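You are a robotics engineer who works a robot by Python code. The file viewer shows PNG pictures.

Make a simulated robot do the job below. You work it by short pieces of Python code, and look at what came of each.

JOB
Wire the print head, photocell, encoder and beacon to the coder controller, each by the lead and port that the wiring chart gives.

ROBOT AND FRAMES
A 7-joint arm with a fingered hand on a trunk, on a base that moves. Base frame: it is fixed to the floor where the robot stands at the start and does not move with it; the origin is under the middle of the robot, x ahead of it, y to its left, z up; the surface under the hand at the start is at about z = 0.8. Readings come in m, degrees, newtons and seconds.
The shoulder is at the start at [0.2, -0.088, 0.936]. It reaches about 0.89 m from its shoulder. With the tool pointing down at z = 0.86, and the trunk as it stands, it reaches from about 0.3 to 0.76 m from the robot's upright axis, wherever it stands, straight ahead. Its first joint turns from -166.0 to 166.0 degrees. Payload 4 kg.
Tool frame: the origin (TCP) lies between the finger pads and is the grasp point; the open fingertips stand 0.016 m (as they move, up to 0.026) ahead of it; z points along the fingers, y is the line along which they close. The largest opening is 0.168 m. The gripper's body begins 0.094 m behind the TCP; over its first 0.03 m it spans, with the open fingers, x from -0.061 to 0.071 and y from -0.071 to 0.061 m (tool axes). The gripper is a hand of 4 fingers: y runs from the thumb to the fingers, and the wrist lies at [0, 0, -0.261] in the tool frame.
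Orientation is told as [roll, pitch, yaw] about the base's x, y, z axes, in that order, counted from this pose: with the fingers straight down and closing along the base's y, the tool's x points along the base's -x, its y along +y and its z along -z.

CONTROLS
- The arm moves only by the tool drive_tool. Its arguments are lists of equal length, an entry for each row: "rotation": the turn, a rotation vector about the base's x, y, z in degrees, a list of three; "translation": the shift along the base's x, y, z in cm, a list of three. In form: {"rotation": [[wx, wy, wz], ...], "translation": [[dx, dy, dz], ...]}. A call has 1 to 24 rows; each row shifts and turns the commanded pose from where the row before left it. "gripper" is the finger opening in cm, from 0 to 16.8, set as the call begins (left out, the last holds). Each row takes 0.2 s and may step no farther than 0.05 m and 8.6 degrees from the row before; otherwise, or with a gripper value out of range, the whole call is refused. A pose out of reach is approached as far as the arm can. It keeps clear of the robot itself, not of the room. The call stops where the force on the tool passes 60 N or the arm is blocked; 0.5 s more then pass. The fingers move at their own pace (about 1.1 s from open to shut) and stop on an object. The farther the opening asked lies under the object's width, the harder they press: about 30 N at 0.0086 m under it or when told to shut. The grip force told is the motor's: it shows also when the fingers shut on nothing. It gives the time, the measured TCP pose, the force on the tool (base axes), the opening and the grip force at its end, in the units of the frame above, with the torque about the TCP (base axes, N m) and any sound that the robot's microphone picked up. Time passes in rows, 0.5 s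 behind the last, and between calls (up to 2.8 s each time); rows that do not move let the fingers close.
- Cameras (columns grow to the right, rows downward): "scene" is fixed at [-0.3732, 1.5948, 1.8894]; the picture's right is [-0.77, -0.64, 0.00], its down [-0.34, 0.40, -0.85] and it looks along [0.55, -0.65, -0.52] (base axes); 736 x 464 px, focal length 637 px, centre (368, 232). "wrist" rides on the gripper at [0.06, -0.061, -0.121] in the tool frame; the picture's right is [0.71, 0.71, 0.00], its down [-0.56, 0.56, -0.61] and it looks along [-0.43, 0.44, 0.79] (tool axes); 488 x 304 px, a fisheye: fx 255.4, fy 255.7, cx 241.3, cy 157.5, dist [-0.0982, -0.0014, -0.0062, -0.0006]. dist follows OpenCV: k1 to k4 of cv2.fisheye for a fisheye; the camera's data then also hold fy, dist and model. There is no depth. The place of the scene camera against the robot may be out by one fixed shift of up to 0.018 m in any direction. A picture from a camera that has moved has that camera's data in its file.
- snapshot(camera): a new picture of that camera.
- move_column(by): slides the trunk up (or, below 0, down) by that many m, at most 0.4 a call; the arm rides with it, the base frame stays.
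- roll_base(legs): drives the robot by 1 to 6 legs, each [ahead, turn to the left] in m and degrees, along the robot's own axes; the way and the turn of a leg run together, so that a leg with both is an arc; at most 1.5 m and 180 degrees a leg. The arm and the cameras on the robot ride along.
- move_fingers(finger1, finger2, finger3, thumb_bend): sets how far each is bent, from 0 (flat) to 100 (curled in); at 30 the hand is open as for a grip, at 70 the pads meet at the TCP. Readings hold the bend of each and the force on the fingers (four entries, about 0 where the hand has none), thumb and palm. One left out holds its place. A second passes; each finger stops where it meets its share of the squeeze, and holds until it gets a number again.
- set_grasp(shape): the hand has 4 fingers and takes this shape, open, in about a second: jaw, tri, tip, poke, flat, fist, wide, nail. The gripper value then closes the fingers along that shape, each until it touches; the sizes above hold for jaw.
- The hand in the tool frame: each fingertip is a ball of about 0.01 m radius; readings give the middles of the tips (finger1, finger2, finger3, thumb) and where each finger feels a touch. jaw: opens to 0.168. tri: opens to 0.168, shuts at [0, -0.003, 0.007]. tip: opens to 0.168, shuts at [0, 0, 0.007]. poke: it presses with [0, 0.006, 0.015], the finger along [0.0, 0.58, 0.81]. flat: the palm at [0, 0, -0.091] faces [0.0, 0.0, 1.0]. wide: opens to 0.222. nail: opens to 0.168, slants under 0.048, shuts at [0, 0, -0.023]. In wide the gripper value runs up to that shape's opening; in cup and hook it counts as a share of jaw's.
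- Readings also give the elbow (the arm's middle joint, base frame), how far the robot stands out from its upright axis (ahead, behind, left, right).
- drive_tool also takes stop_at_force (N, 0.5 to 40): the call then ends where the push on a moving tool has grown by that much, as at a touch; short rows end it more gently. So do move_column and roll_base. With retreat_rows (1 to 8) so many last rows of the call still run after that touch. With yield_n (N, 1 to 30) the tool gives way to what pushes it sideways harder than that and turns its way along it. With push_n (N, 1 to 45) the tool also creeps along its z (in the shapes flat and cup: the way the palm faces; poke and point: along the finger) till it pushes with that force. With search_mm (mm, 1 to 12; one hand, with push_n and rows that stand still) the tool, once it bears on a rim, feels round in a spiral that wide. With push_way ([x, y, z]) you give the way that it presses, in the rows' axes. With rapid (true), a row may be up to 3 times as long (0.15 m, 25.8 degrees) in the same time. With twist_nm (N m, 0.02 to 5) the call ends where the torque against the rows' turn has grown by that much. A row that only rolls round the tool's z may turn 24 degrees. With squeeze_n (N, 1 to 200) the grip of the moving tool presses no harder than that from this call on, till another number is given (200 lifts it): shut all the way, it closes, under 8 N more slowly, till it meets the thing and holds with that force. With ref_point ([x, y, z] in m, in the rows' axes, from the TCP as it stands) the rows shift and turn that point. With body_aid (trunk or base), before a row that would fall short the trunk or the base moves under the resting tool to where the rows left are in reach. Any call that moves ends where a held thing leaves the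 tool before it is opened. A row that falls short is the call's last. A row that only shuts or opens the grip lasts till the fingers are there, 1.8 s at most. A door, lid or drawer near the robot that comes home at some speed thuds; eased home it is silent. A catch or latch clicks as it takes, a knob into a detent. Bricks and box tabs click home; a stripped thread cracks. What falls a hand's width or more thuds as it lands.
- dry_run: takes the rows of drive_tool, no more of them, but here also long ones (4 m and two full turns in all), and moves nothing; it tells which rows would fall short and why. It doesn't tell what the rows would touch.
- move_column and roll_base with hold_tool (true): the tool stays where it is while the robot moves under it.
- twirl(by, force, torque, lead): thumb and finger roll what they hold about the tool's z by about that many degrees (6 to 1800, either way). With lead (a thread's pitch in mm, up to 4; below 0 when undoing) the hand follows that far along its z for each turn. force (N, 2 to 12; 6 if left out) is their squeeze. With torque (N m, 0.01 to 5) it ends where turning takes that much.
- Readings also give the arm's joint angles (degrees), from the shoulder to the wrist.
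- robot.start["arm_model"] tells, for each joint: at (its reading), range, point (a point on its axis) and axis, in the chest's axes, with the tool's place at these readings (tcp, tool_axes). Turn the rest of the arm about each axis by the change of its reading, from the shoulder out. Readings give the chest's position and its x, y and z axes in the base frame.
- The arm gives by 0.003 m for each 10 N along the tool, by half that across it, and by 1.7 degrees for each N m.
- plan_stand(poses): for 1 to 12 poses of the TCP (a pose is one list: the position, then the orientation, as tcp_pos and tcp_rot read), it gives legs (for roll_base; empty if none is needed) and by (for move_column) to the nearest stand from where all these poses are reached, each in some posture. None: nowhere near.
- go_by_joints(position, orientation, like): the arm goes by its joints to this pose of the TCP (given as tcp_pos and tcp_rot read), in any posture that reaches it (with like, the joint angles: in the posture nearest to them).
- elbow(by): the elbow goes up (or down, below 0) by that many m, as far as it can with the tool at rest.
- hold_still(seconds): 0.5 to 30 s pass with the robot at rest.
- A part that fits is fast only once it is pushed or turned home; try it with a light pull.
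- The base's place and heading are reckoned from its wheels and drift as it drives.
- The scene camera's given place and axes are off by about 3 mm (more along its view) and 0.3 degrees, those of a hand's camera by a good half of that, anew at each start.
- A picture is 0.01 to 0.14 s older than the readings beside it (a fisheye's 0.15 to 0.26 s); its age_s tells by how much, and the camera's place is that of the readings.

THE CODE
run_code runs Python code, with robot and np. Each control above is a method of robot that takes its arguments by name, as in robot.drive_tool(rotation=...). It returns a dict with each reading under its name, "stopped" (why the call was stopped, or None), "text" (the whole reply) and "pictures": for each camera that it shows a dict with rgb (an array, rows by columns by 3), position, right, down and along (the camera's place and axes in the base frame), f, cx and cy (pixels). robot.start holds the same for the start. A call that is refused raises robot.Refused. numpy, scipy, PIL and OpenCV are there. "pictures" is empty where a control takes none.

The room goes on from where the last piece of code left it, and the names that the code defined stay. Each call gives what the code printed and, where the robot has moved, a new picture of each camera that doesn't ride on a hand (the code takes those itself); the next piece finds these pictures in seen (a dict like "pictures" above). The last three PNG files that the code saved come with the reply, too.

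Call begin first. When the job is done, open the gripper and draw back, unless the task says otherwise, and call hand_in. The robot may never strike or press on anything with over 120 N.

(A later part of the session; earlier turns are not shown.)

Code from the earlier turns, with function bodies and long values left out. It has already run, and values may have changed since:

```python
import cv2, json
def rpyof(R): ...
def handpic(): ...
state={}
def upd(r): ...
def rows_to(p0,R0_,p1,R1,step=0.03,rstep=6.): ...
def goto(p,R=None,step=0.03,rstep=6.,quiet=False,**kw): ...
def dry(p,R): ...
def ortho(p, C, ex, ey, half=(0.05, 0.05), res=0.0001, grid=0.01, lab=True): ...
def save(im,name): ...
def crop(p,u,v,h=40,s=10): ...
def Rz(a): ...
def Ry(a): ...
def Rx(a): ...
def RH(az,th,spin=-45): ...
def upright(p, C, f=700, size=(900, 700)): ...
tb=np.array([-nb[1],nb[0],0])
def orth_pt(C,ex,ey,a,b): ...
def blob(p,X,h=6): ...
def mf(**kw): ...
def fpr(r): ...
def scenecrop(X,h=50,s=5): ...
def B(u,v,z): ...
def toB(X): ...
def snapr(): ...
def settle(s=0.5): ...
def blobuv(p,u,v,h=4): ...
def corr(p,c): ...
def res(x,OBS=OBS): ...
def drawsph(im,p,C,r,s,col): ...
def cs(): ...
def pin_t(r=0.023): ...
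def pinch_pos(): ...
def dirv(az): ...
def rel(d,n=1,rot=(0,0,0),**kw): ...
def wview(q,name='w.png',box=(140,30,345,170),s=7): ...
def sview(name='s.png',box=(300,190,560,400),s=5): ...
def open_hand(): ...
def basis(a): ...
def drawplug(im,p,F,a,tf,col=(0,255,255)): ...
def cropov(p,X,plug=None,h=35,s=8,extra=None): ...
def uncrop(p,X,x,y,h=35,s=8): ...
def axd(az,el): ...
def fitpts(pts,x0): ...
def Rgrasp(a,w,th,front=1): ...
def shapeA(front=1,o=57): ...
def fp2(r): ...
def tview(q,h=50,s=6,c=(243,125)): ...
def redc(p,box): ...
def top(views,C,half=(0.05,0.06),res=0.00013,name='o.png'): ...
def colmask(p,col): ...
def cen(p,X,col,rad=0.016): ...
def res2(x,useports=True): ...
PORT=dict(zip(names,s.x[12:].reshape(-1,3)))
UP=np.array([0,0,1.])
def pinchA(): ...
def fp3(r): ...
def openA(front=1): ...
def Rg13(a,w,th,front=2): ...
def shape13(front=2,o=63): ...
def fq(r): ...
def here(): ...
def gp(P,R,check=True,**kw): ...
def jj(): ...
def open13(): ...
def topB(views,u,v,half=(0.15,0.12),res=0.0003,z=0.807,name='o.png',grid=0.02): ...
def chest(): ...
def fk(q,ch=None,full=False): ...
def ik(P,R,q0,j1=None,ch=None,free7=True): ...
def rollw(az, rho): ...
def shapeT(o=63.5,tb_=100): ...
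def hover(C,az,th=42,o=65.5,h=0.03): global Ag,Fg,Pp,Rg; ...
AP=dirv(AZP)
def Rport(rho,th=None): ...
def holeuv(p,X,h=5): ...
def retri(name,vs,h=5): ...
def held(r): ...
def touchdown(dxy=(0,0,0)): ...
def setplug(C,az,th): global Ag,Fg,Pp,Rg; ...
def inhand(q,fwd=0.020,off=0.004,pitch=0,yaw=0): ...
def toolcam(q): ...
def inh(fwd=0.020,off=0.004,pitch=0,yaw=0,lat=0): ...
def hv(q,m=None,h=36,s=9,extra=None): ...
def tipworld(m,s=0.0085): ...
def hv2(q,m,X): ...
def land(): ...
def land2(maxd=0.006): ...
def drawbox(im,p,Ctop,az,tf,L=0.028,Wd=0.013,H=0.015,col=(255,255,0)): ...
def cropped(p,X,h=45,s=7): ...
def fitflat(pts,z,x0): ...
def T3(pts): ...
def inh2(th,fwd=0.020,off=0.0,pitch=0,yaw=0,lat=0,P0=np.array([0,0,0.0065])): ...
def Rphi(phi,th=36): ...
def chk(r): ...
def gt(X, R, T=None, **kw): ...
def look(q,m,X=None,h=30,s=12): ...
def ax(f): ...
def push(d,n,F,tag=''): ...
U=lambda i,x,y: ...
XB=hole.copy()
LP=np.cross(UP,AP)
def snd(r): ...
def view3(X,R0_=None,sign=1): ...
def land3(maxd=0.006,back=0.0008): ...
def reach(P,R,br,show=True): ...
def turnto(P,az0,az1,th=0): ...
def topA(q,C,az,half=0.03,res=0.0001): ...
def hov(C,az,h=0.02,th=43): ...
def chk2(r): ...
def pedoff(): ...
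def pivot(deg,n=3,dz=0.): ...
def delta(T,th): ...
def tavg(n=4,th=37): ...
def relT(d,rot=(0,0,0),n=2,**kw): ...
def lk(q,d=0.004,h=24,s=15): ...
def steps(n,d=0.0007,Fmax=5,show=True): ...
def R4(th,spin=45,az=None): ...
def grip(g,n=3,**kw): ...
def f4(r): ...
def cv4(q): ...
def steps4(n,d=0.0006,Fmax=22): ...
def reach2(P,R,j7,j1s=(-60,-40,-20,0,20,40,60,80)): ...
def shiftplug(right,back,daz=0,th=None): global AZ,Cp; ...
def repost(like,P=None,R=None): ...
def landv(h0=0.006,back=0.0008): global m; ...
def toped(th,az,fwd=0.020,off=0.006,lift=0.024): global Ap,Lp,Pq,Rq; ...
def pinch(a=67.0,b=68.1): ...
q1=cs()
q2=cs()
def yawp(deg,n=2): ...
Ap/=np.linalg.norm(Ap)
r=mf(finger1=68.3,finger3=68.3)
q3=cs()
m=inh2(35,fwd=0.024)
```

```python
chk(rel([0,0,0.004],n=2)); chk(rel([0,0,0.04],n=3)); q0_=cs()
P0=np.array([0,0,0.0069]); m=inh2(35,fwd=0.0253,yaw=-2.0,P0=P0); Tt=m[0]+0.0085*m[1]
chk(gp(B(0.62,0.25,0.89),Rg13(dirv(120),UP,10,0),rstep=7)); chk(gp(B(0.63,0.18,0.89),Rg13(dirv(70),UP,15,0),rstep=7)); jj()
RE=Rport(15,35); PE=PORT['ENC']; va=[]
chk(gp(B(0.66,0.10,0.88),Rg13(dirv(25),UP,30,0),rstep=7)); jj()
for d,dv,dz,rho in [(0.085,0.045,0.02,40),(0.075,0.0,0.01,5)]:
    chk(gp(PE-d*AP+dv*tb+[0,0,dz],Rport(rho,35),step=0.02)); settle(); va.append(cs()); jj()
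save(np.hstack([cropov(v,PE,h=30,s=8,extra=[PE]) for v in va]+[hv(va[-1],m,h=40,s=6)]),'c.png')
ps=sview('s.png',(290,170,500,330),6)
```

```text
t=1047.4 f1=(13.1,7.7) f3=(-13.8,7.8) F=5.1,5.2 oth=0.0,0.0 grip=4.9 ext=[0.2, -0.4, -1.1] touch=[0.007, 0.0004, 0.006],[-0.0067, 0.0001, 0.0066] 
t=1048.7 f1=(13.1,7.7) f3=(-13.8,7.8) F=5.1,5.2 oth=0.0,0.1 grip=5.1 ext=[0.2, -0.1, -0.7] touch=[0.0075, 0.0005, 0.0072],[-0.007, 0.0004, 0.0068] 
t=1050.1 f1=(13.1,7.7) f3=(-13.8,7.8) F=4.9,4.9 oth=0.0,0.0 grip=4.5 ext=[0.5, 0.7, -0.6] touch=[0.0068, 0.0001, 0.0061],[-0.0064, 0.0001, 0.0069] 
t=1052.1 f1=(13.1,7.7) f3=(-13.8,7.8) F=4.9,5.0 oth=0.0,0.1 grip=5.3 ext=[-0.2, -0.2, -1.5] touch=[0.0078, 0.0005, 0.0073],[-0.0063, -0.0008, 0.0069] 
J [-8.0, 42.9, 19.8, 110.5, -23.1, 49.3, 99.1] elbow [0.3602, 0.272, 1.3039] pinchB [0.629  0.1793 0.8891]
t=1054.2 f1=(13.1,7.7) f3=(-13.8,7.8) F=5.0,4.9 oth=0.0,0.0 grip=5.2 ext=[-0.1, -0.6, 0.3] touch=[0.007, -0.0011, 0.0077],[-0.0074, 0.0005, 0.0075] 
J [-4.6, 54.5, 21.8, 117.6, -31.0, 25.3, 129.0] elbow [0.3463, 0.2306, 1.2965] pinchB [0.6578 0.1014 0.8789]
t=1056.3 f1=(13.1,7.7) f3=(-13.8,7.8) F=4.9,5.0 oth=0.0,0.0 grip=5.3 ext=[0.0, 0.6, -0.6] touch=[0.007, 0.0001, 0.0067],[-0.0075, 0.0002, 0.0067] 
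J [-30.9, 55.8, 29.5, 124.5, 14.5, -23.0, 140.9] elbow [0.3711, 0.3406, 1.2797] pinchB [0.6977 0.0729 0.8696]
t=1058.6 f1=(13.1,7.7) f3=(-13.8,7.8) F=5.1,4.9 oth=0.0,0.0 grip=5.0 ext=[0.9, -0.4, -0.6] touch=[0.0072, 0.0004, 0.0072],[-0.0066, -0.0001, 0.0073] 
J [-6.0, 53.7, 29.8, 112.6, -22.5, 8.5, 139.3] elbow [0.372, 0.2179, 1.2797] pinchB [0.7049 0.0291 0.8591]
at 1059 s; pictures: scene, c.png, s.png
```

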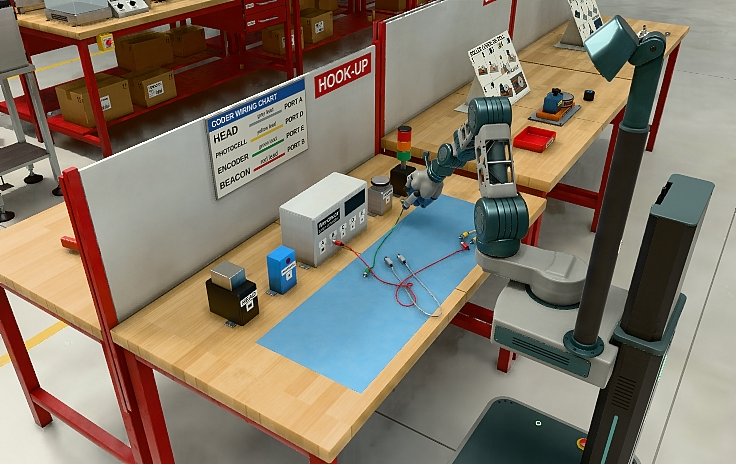

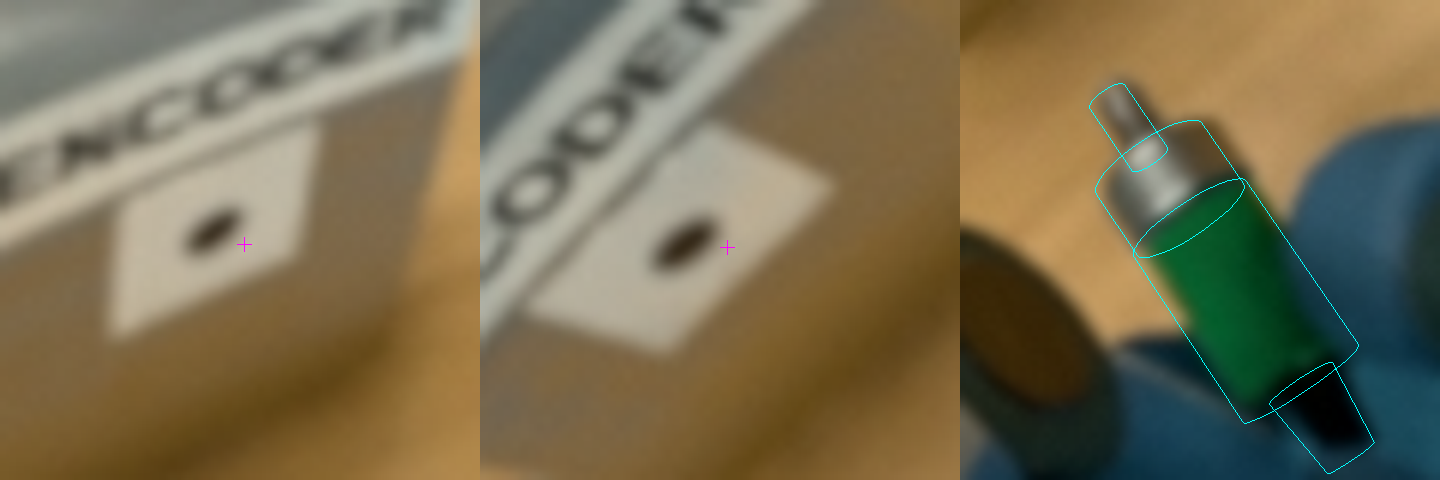

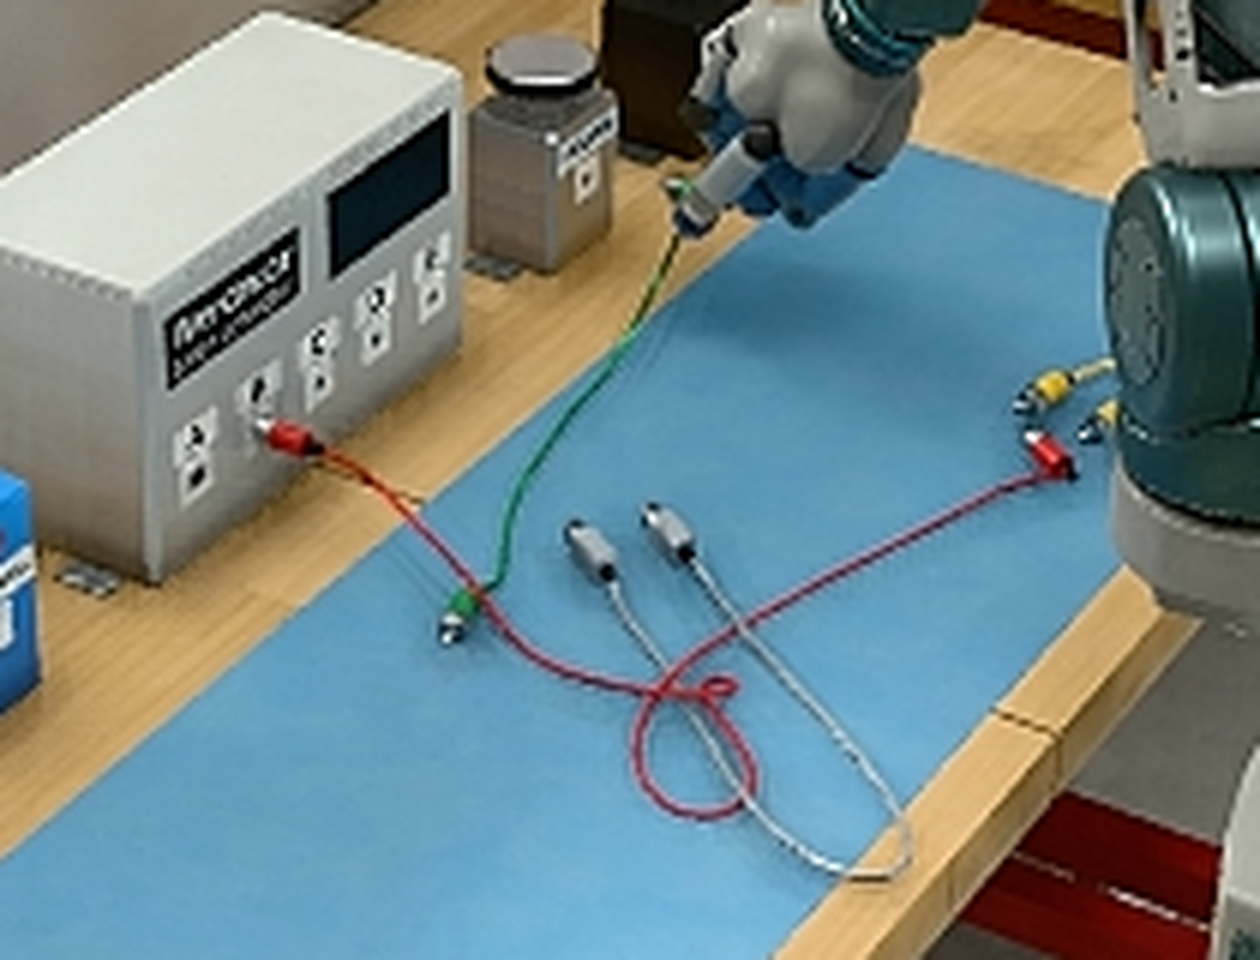

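```python
XH=retri('ENC',va,h=6); T=tavg(4,35)
m=inh2(35,fwd=0.0258,yaw=-3.5,P0=P0); Tt=m[0]+0.0085*m[1]
RE=Rz(3.5)@Rport(0,35)
chk(gt(XH-0.02*AP,RE,step=0.01)); chk(gt(XH-0.008*AP,RE,step=0.004)); settle(); q=cs(); jj()
print('tip-hole',ax((state['p']+state['R']@Tt-XH)*1000))
save(np.hstack([lk(q,0.008,h=24,s=15)[:,:720],hv(q,m,h=45,s=8)]),'c.png')
```

```text
ENC new [0.78   0.0319 0.8497] shift [-0.568   2.3596  0.9041] [2.2 2.2]
t=1061.2 f1=(13.1,7.7) f3=(-13.8,7.8) F=4.9,4.9 oth=0.1,0.1 grip=4.8 ext=[0.6, -0.4, 0.0] touch=[0.0079, 0.0, 0.0065],[-0.0079, -0.0005, 0.0064] 
touch mean [ 7.2  -0.1   6.92 -7.2  -0.18  7.05] tipz 7.8 shallow~ -1.2
t=1062.3 f1=(13.1,7.7) f3=(-13.8,7.8) F=5.0,4.9 oth=0.1,0.0 grip=5.3 ext=[0.0, 0.0, -0.1] touch=[0.0063, -0.0004, 0.0073],[-0.007, -0.0001, 0.007] 
t=1063.3 f1=(13.1,7.7) f3=(-13.8,7.8) F=5.0,4.9 oth=0.1,0.0 grip=4.7 ext=[0.4, 0.0, 0.1] touch=[0.0071, -0.0001, 0.0065],[-0.007, 0.0002, 0.0071] 
J [-1.6, 48.0, 36.9, 102.4, -27.5, 14.7, 142.7] elbow [0.3945, 0.1928, 1.2544] pinchB [0.7391 0.0309 0.8507]
tip-hole [-6.97 -0.51  1.72]
at 1064 s; pictures: scene, c.png
```

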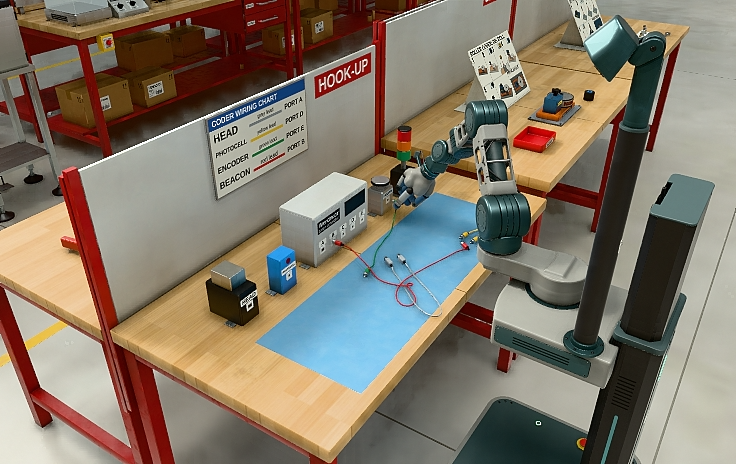

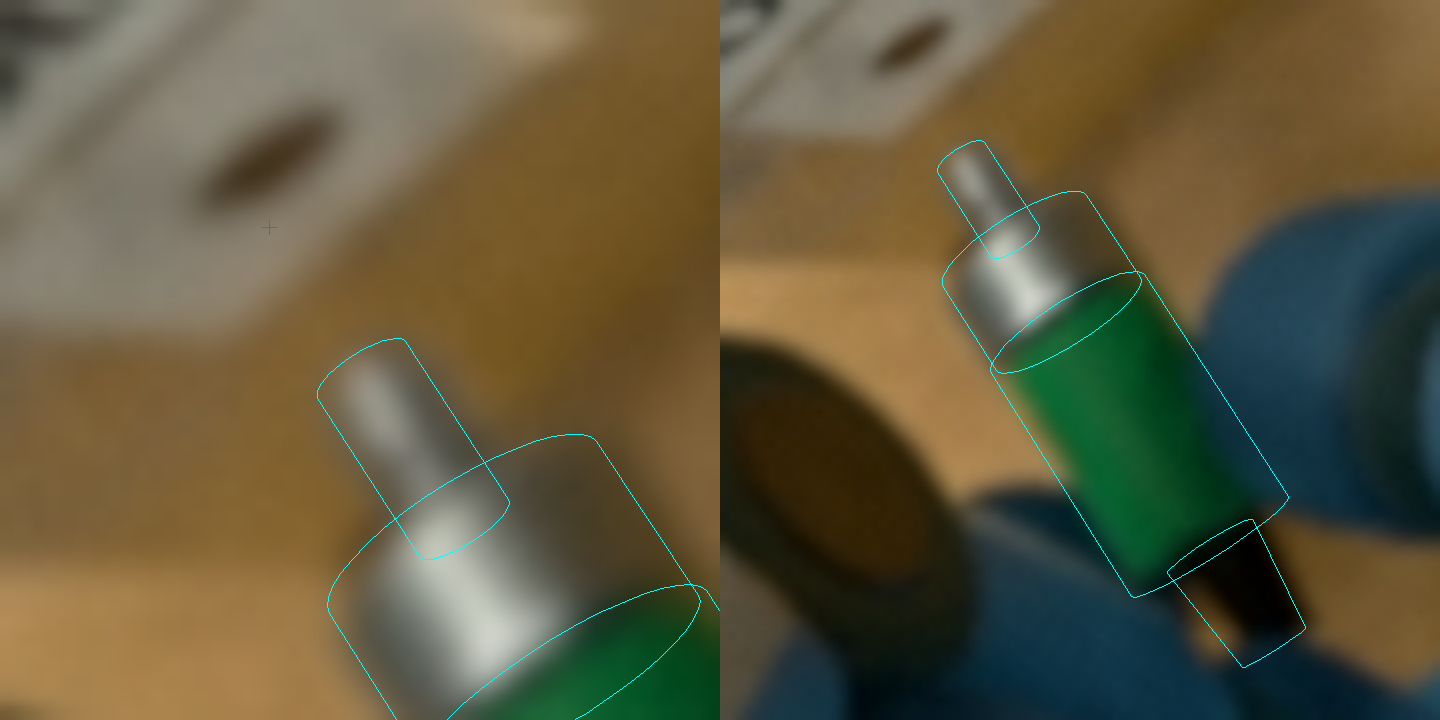

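```python
relT(-0.0010*LP-0.0010*UP+0.006*AP,rot=(0,0,-1.5),n=3); settle(); q1=cs()
p0=state['p'].copy(); r=rel(0.009*AP,n=15,stop_at_force=1.7); fq(r); print('adv',ax((state['p']-p0)*1000)); r=settle(); print(ax(r['mean force'])); q=cs()
print('tip-hole',ax((state['p']+state['R']@Tt-XH)*1000))
save(np.hstack([lk(q1,0.005,h=24,s=10)[:,:480],lk(q,0.0,h=24,s=10)]),'c.png')
```

```text
t=1068.4 f1=(13.1,7.7) f3=(-13.8,7.8) F=5.4,5.2 oth=0.0,0.1 grip=5.6 ext=[-0.7, 0.1, 0.8] touch=[0.0069, 0.0001, 0.0077],[-0.007, 0.0001, 0.0066] stopped in row 14: the force on the tool changed by as much as was asked; the commanded pose now lies on the row's line, as far along as the tool got
adv [ 7.23  0.6  -0.5 ]
[-0.79 -0.62 -0.01]
tip-hole [ 4.48 -1.29 -0.21]
at 1069 s; pictures: scene, c.png
```

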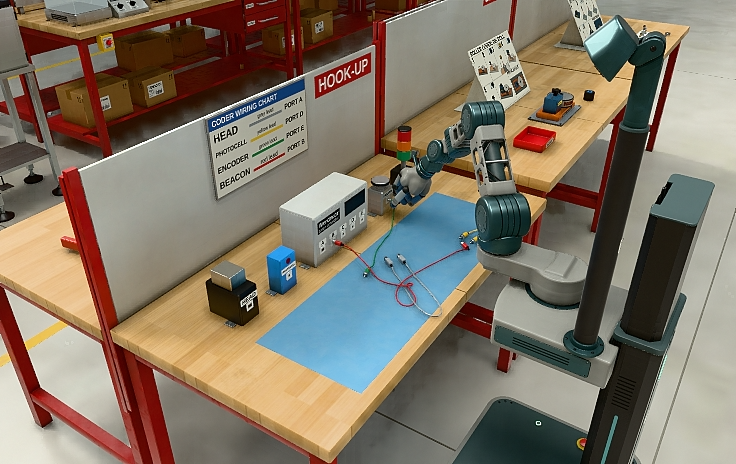

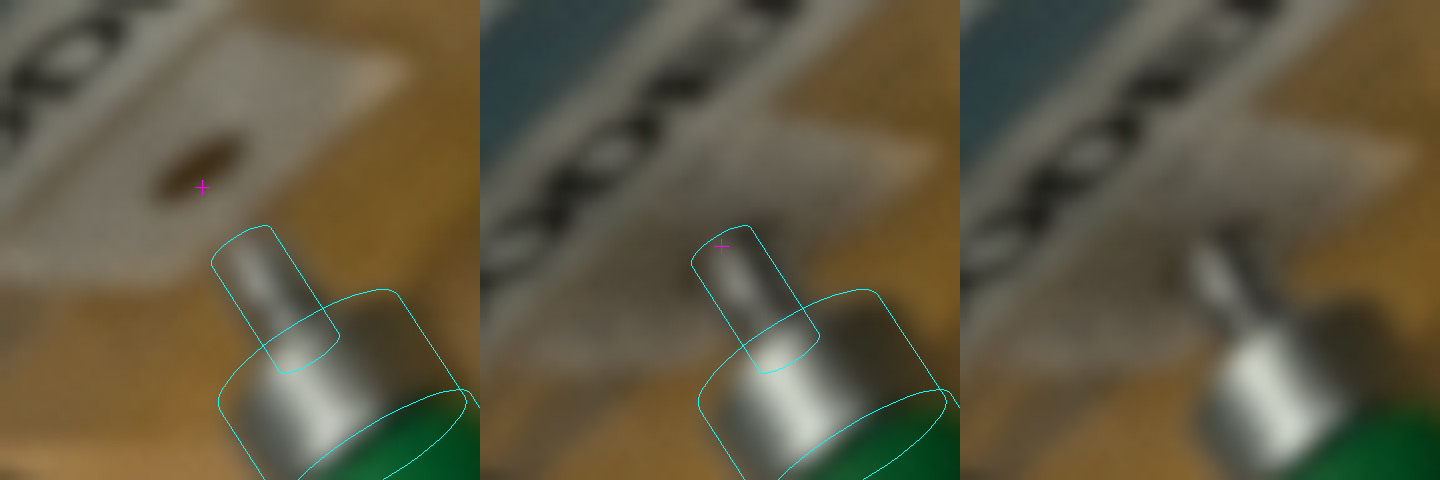

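```python
XB_=XB.copy(); XB=XH.copy()
r=steps(8,d=0.0005,Fmax=3.8); r=settle(); print(ax(r['mean force'])); q=cs()
save(lk(q,0,h=36,s=10),'c.png')
```

```text
0 [ 4.68 -1.26 -0.44] [-1.96 -1.17 -0.6 ] 5.5 5.2 [0.0073, 0.0001, 0.0068] [-0.0073, 0.0001, 0.0067] []
1 [ 4.7  -1.09 -0.44] [-1.31 -0.04  0.5 ] 5.5 5.2 [0.007, 0.0003, 0.0075] [-0.0068, -0.0001, 0.0064] []
2 [ 5.45 -1.49  0.76] [-3.01  0.08  0.8 ] 5.6 5.4 [0.0059, 0.0007, 0.0063] [-0.0072, 0.0003, 0.0072] []
3 [ 5.45 -1.49  0.76] [-2.65  1.34 -0.4 ] 5.6 5.4 [0.0071, 0.0003, 0.0071] [-0.0071, 0.0006, 0.0074] []
4 [ 5.99 -2.13 -0.54] [-2.59 -0.58 -0.3 ] 6.0 5.4 [0.0082, 0.0001, 0.0068] [-0.0065, -0.0005, 0.0075] []
5 [ 7.71 -2.2   0.96] [ 0.12 -0.62 -0.5 ] 2.8 2.7 [0.0073, -0.0002, 0.0084] [-0.0051, 0.0004, 0.0059] []
6 [ 7.83 -2.02  0.86] [-0.45  0.46  0.2 ] 3.0 3.0 [0.0076, 0.0001, 0.0069] [-0.0072, 0.0, 0.0056] []
7 [ 8.05 -1.74  0.63] [-1.29 -0.64  0.8 ] 1.6 1.5 [0.0068, -0.001, 0.0079] [-0.0065, 0.0002, 0.0076] []
[-1.47  0.15 -0.28]
at 1073 s; pictures: scene, c.png
```

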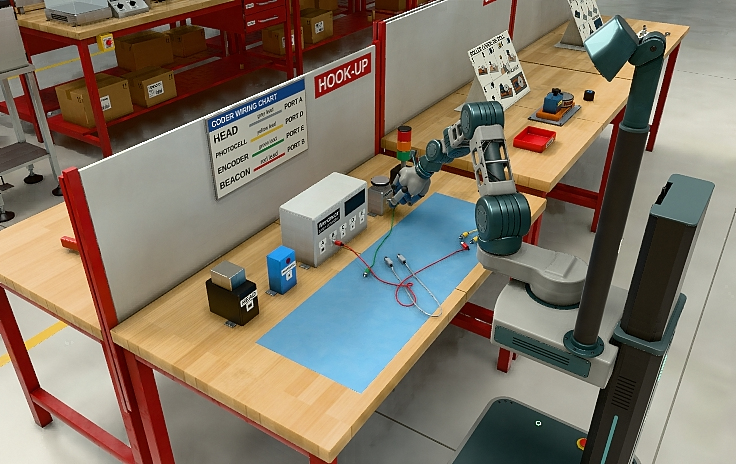

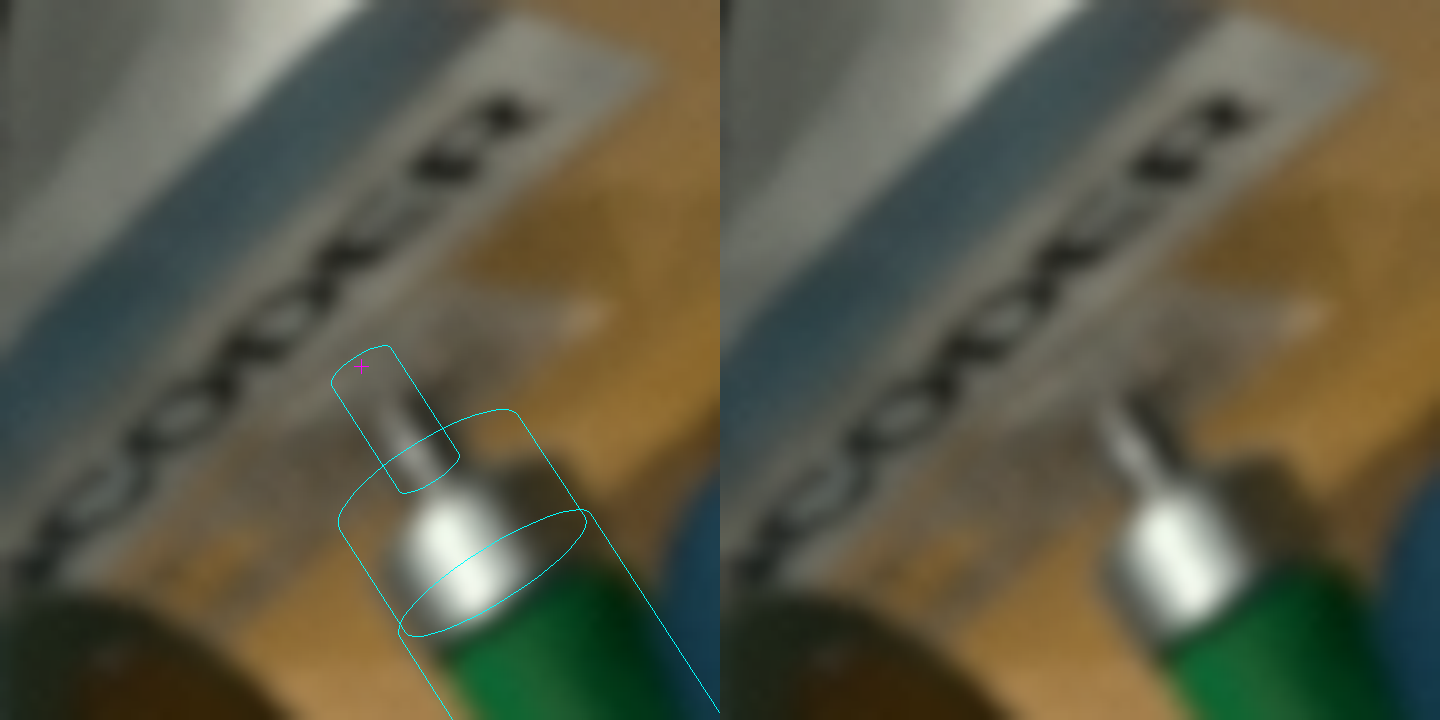

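```python
r=settle(); fq(r); print(r['bend'])
r=rel(-0.0012*AP); print(ax(r['force']),end=' '); fq(r); q1=cs()
r=rel(-0.0025*AP,n=2); print(ax(r['force']),end=' '); fq(r); T=tavg(3,35); q=cs()
m=inh2(35,fwd=0.0225,yaw=-3.5,P0=P0); Tt=m[0]+0.0085*m[1]
print('tip-hole',ax((state['p']+state['R']@Tt-XH)*1000))
save(np.vstack([np.hstack([lk(q1,0.003,h=24,s=15)[:,720:],lk(q,0.003,h=24,s=15)[:,720:]]),np.hstack([hv(q1,m,h=45,s=8),hv(q,m,h=45,s=8)])]),'c.png')
```

```text
t=1073.7 f1=(14.7,6.9) f3=(-14.8,7.2) F=4.1,3.6 oth=0.0,0.0 grip=4.0 ext=[0.3, -0.6, -0.6] touch=[0.0067, 0.0002, 0.0069],[-0.0084, 0.001, 0.0072] 
[68.0, 100.0, 67.0, 99.0]
[ 0.61 -0.78  0.  ] t=1074.1 f1=(14.7,6.9) f3=(-14.8,7.2) F=4.1,3.5 oth=0.0,0.0 grip=3.7 ext=[0.7, -0.7, 0.0] touch=[0.0057, -0.0001, 0.0086],[-0.008, 0.0005, 0.0065] 
[ 0.25 -0.43 -0.3 ] t=1074.7 f1=(14.7,6.9) f3=(-14.8,7.2) F=3.7,3.7 oth=0.1,0.0 grip=3.4 ext=[0.3, -0.4, -0.3] touch=[0.0063, 0.0004, 0.0067],[-0.0079, 0.0001, 0.007] 
t=1076.2 f1=(14.7,6.9) f3=(-14.8,7.2) F=3.7,3.7 oth=0.1,0.0 grip=3.8 ext=[0.1, -0.6, -0.6] touch=[0.0059, 0.0008, 0.0066],[-0.0083, 0.0001, 0.0066] 
touch mean [ 5.9   0.4   6.83 -8.07 -0.2   6.77] tipz 7.0 shallow~ -0.3
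tip-hole [ 2.13 -0.87  0.2 ]
at 1076 s; pictures: scene, c.png
```

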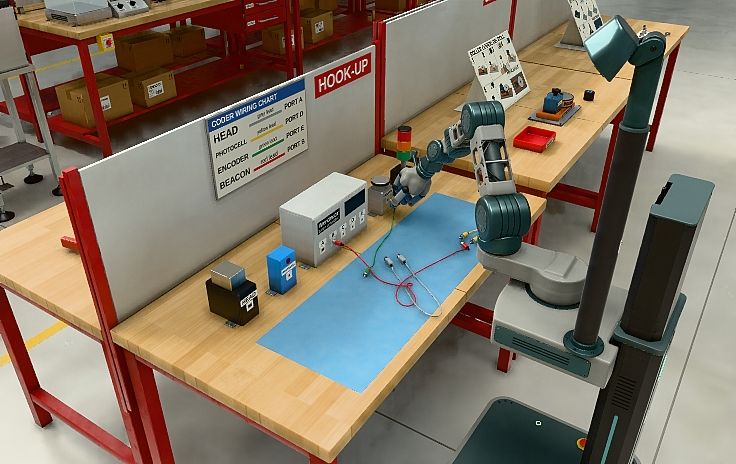

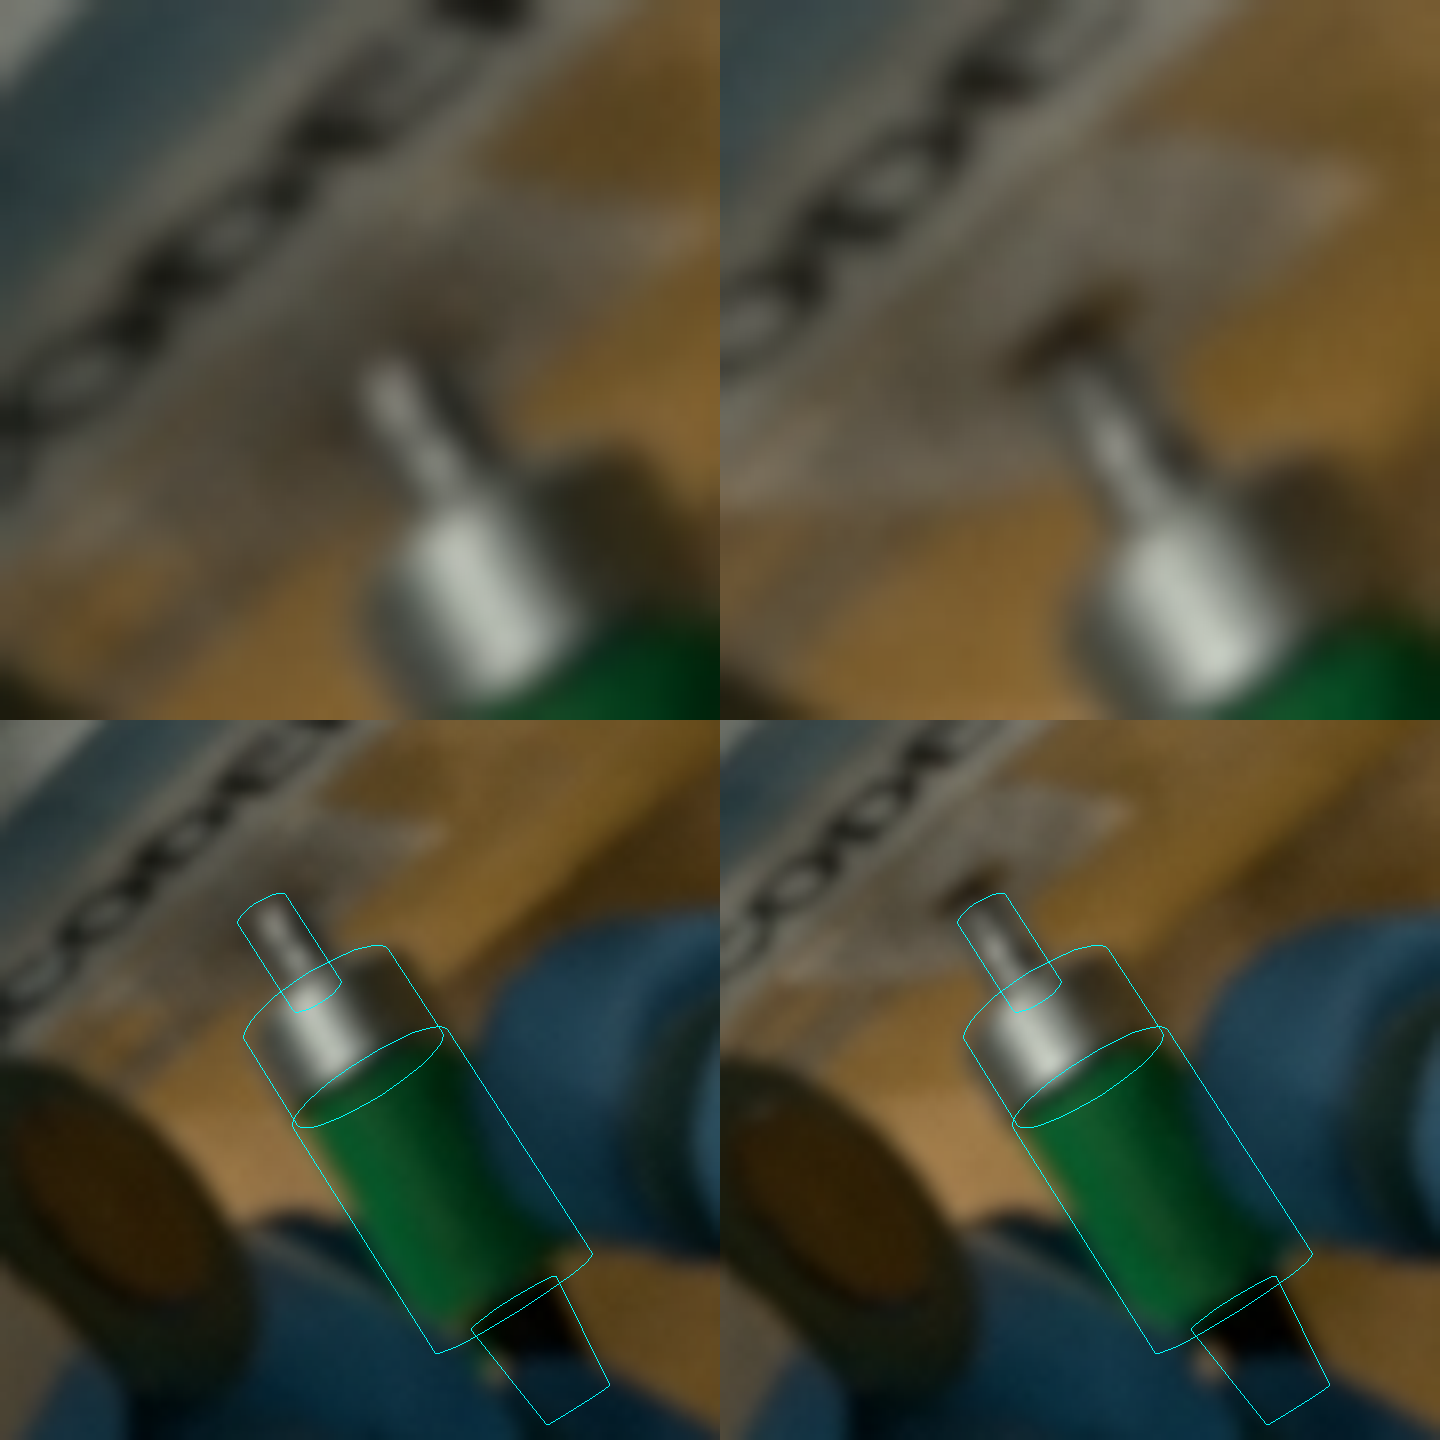

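```python
def probe(dl,dz,rot=(0,0,0),d=0.006,F=1.6,back=0.0):
    if back: rel(-back*AP,n=1)
    relT(dl/1000*LP+dz/1000*UP,rot=rot,n=2); settle(); qa=cs()
    r=rel(d*AP,n=int(d/0.0005),stop_at_force=F); st=r['stopped']; r=settle(); qb=cs()
    print('stop' if st else 'free',st[:17] if st else '',ax(r['mean force']),'tip-hole',ax((state['p']+state['R']@Tt-XH)*1000),r['finger forces'][0],r['finger forces'][2])
    save(np.hstack([lk(qa,0.003,h=24,s=15)[:,720:],lk(qb,0.003,h=24,s=15)[:,720:]]),'c.png'); return qa,qb
qa,qb=probe(-0.4,1.3,rot=-3*LP,back=0.001)
```

```text
stop stopped in row 11 [-0.56 -0.01 -0.39] tip-hole [ 5.9  -1.7   2.06] 3.5 3.3
at 1081 s; pictures: scene, c.png
```

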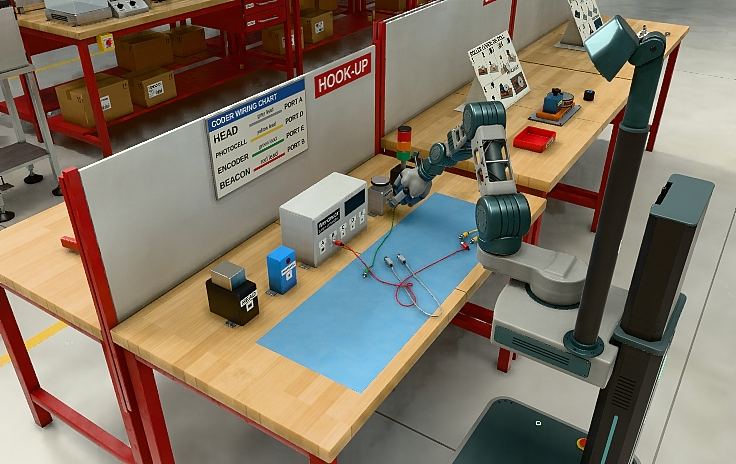

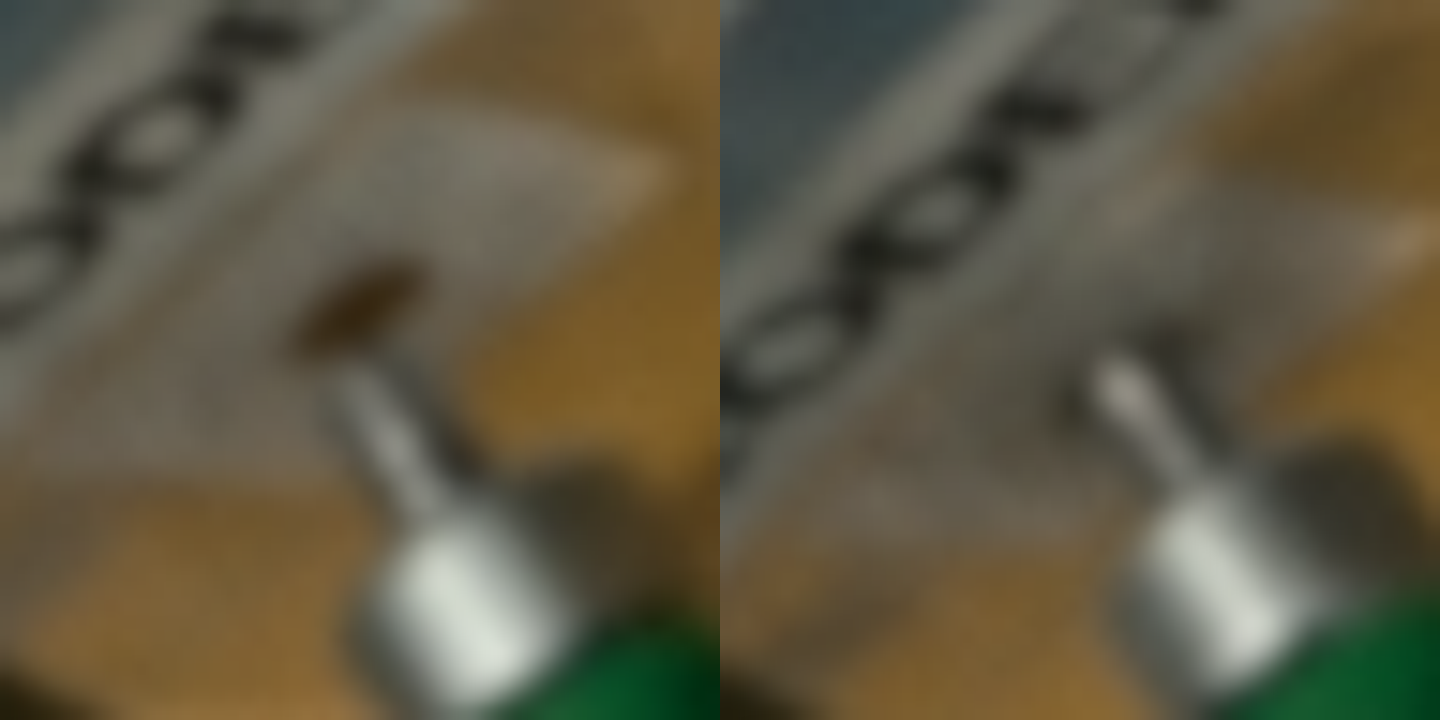

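```python
ims=[ortho(v,XH+[0,0,0.012]+0.003*AP,-LP,-AP,half=(0.04,0.03),res=0.00012,grid=0.005,lab=False) for v in va]
ims2=[ortho(v,XH+0.003*AP,-LP,-UP,half=(0.04,0.03),res=0.00012,grid=0.005,lab=False) for v in va]
save(np.vstack([np.hstack(ims),np.hstack(ims2)]),'c.png')
```

```text
at 1081 s; pictures: c.png
```

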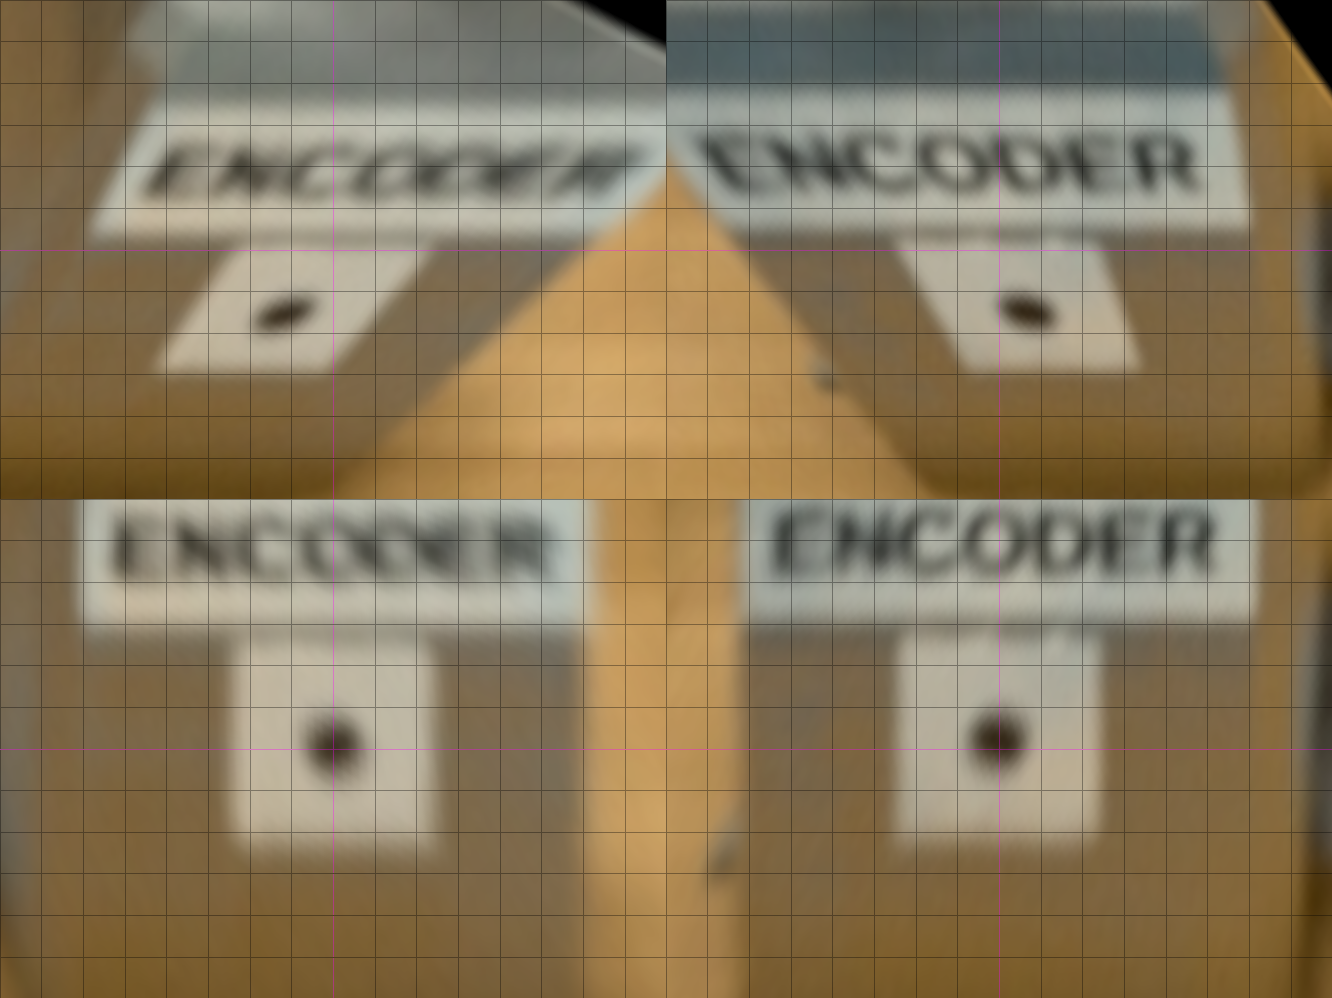

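```python
rel(-0.0008*LP-0.0015*UP,n=2); r=settle(); print(ax(r['mean force'])); qa=cs()
r=steps(6,d=0.0005,Fmax=2.6); r=settle(); print(ax(r['mean force'])); qb=cs()
save(np.hstack([lk(qa,0.003,h=24,s=15)[:,720:],lk(qb,0.003,h=24,s=15)[:,720:]]),'c.png')
```

```text
[-0.35 -0.09 -0.04]
0 [ 3.96 -1.96 -0.84] [-0.87 -0.5   0.4 ] 3.4 3.4 [0.0072, -0.0004, 0.0065] [-0.0068, 0.0004, 0.0067] []
1 [ 4.5  -2.43 -1.04] [-2.08  0.26 -0.3 ] 3.4 3.7 [0.0077, -0.0001, 0.0068] [-0.0058, -0.0006, 0.0064] []
2 [ 4.5  -1.63  0.96] [-1.69  0.21  0.1 ] 3.3 3.7 [0.0083, 0.0001, 0.007] [-0.0063, -0.0007, 0.0074] []
3 [ 4.51 -1.53  1.06] [-2.05 -0.25 -0.1 ] 3.5 3.7 [0.0079, 0.0001, 0.0073] [-0.0059, 0.0001, 0.0076] []
4 [ 6.39 -1.86  1.06] [-1.72  0.72  0.7 ] 1.8 1.7 [0.0074, 0.0002, 0.0062] [-0.0056, -0.0001, 0.007] []
5 [ 6.83 -1.52  0.96] [-1.89  0.24  0.5 ] 3.5 3.2 [0.0047, 0.0002, 0.0078] [-0.0093, 0.0007, 0.0066] []
[-1.61 -0.24 -0.01]
at 1085 s; pictures: scene, c.png
```

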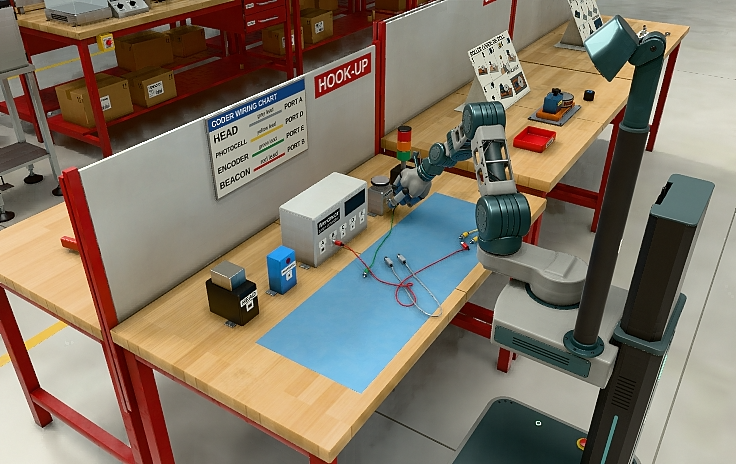

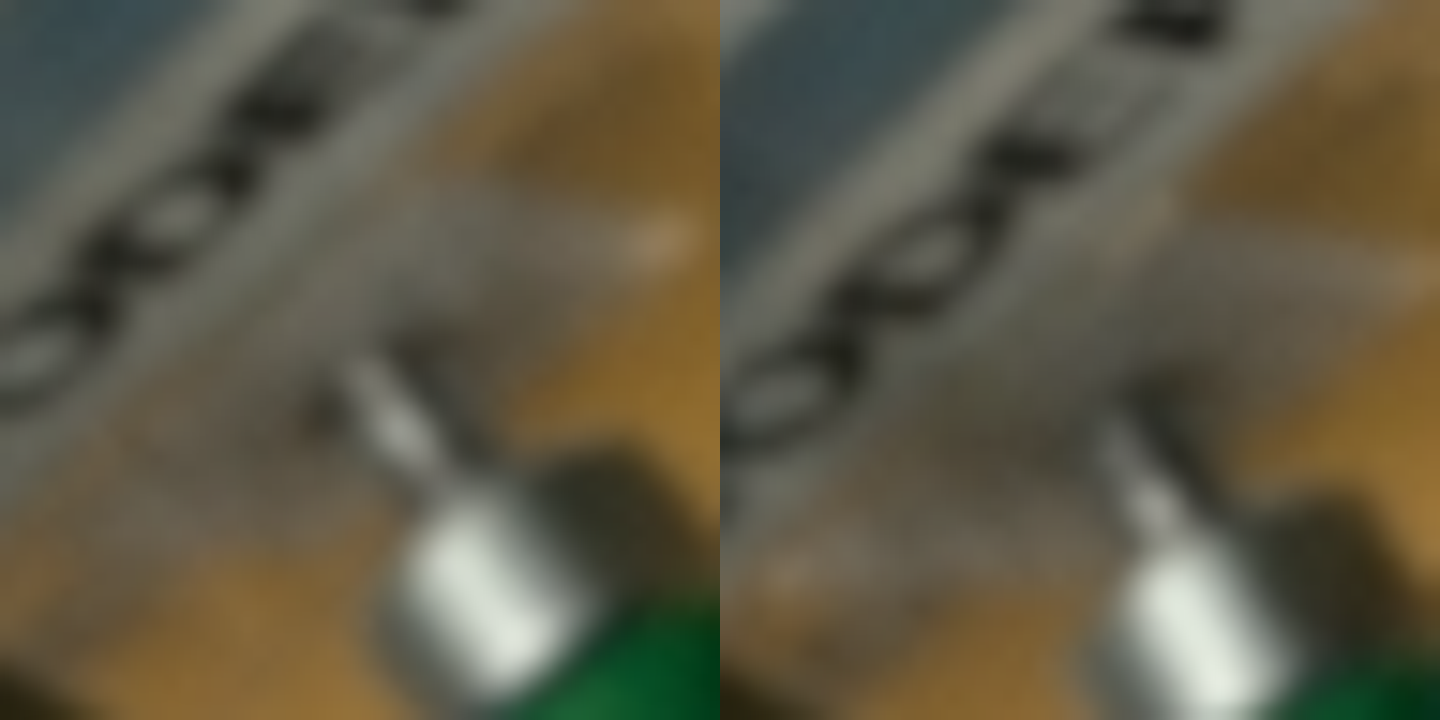

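```python
r=rel(-0.006*AP,n=3); print(ax(r['force']),end=' '); fq(r); r=rel(-0.025*AP,n=3); T=tavg(12,35); qn=cs()
def contour(q,h=34,s=10,col='g',mm=None):
    c=toolcam(q); X=inh2(35,fwd=0.010)[0]; im=cropov(c,X,mm,h=h,s=s); raw=cropov(c,X,None,h=h,s=s).astype(float)
    g=(raw[...,1]-np.maximum(raw[...,0],raw[...,2]))/(raw.sum(2)+30)
    cs_,_=cv2.findContours((g>0.5*np.percentile(g,97)).astype(np.uint8),cv2.RETR_EXTERNAL,cv2.CHAIN_APPROX_NONE)
    cv2.drawContours(im,cs_,-1,(255,255,0),1); return im
mm=inh2(35,fwd=0.022,P0=P0)
save(np.hstack([contour(x,h=32,s=7,mm=mm) for x in (q3,va[-1],qn)]),'c.png')
```

```text
[-0.05 -0.4  -0.3 ] t=1086.5 f1=(13.1,6.7) f3=(-17.5,8.6) F=3.2,3.1 oth=0.0,0.0 grip=3.2 ext=[0.0, -0.4, -0.3] touch=[0.0052, 0.0002, 0.0069],[-0.0088, 0.0, 0.0067] 
t=1093.5 f1=(13.1,6.7) f3=(-17.5,8.6) F=3.2,3.1 oth=0.0,0.1 grip=3.1 ext=[0.1, -0.1, -0.7] touch=[0.0043, 0.0001, 0.007],[-0.0093, 0.0005, 0.007] 
touch mean [ 4.98 -0.17  6.96 -9.02 -0.02  6.78] tipz 7.6 shallow~ -1.2
at 1094 s; pictures: scene, c.png
```

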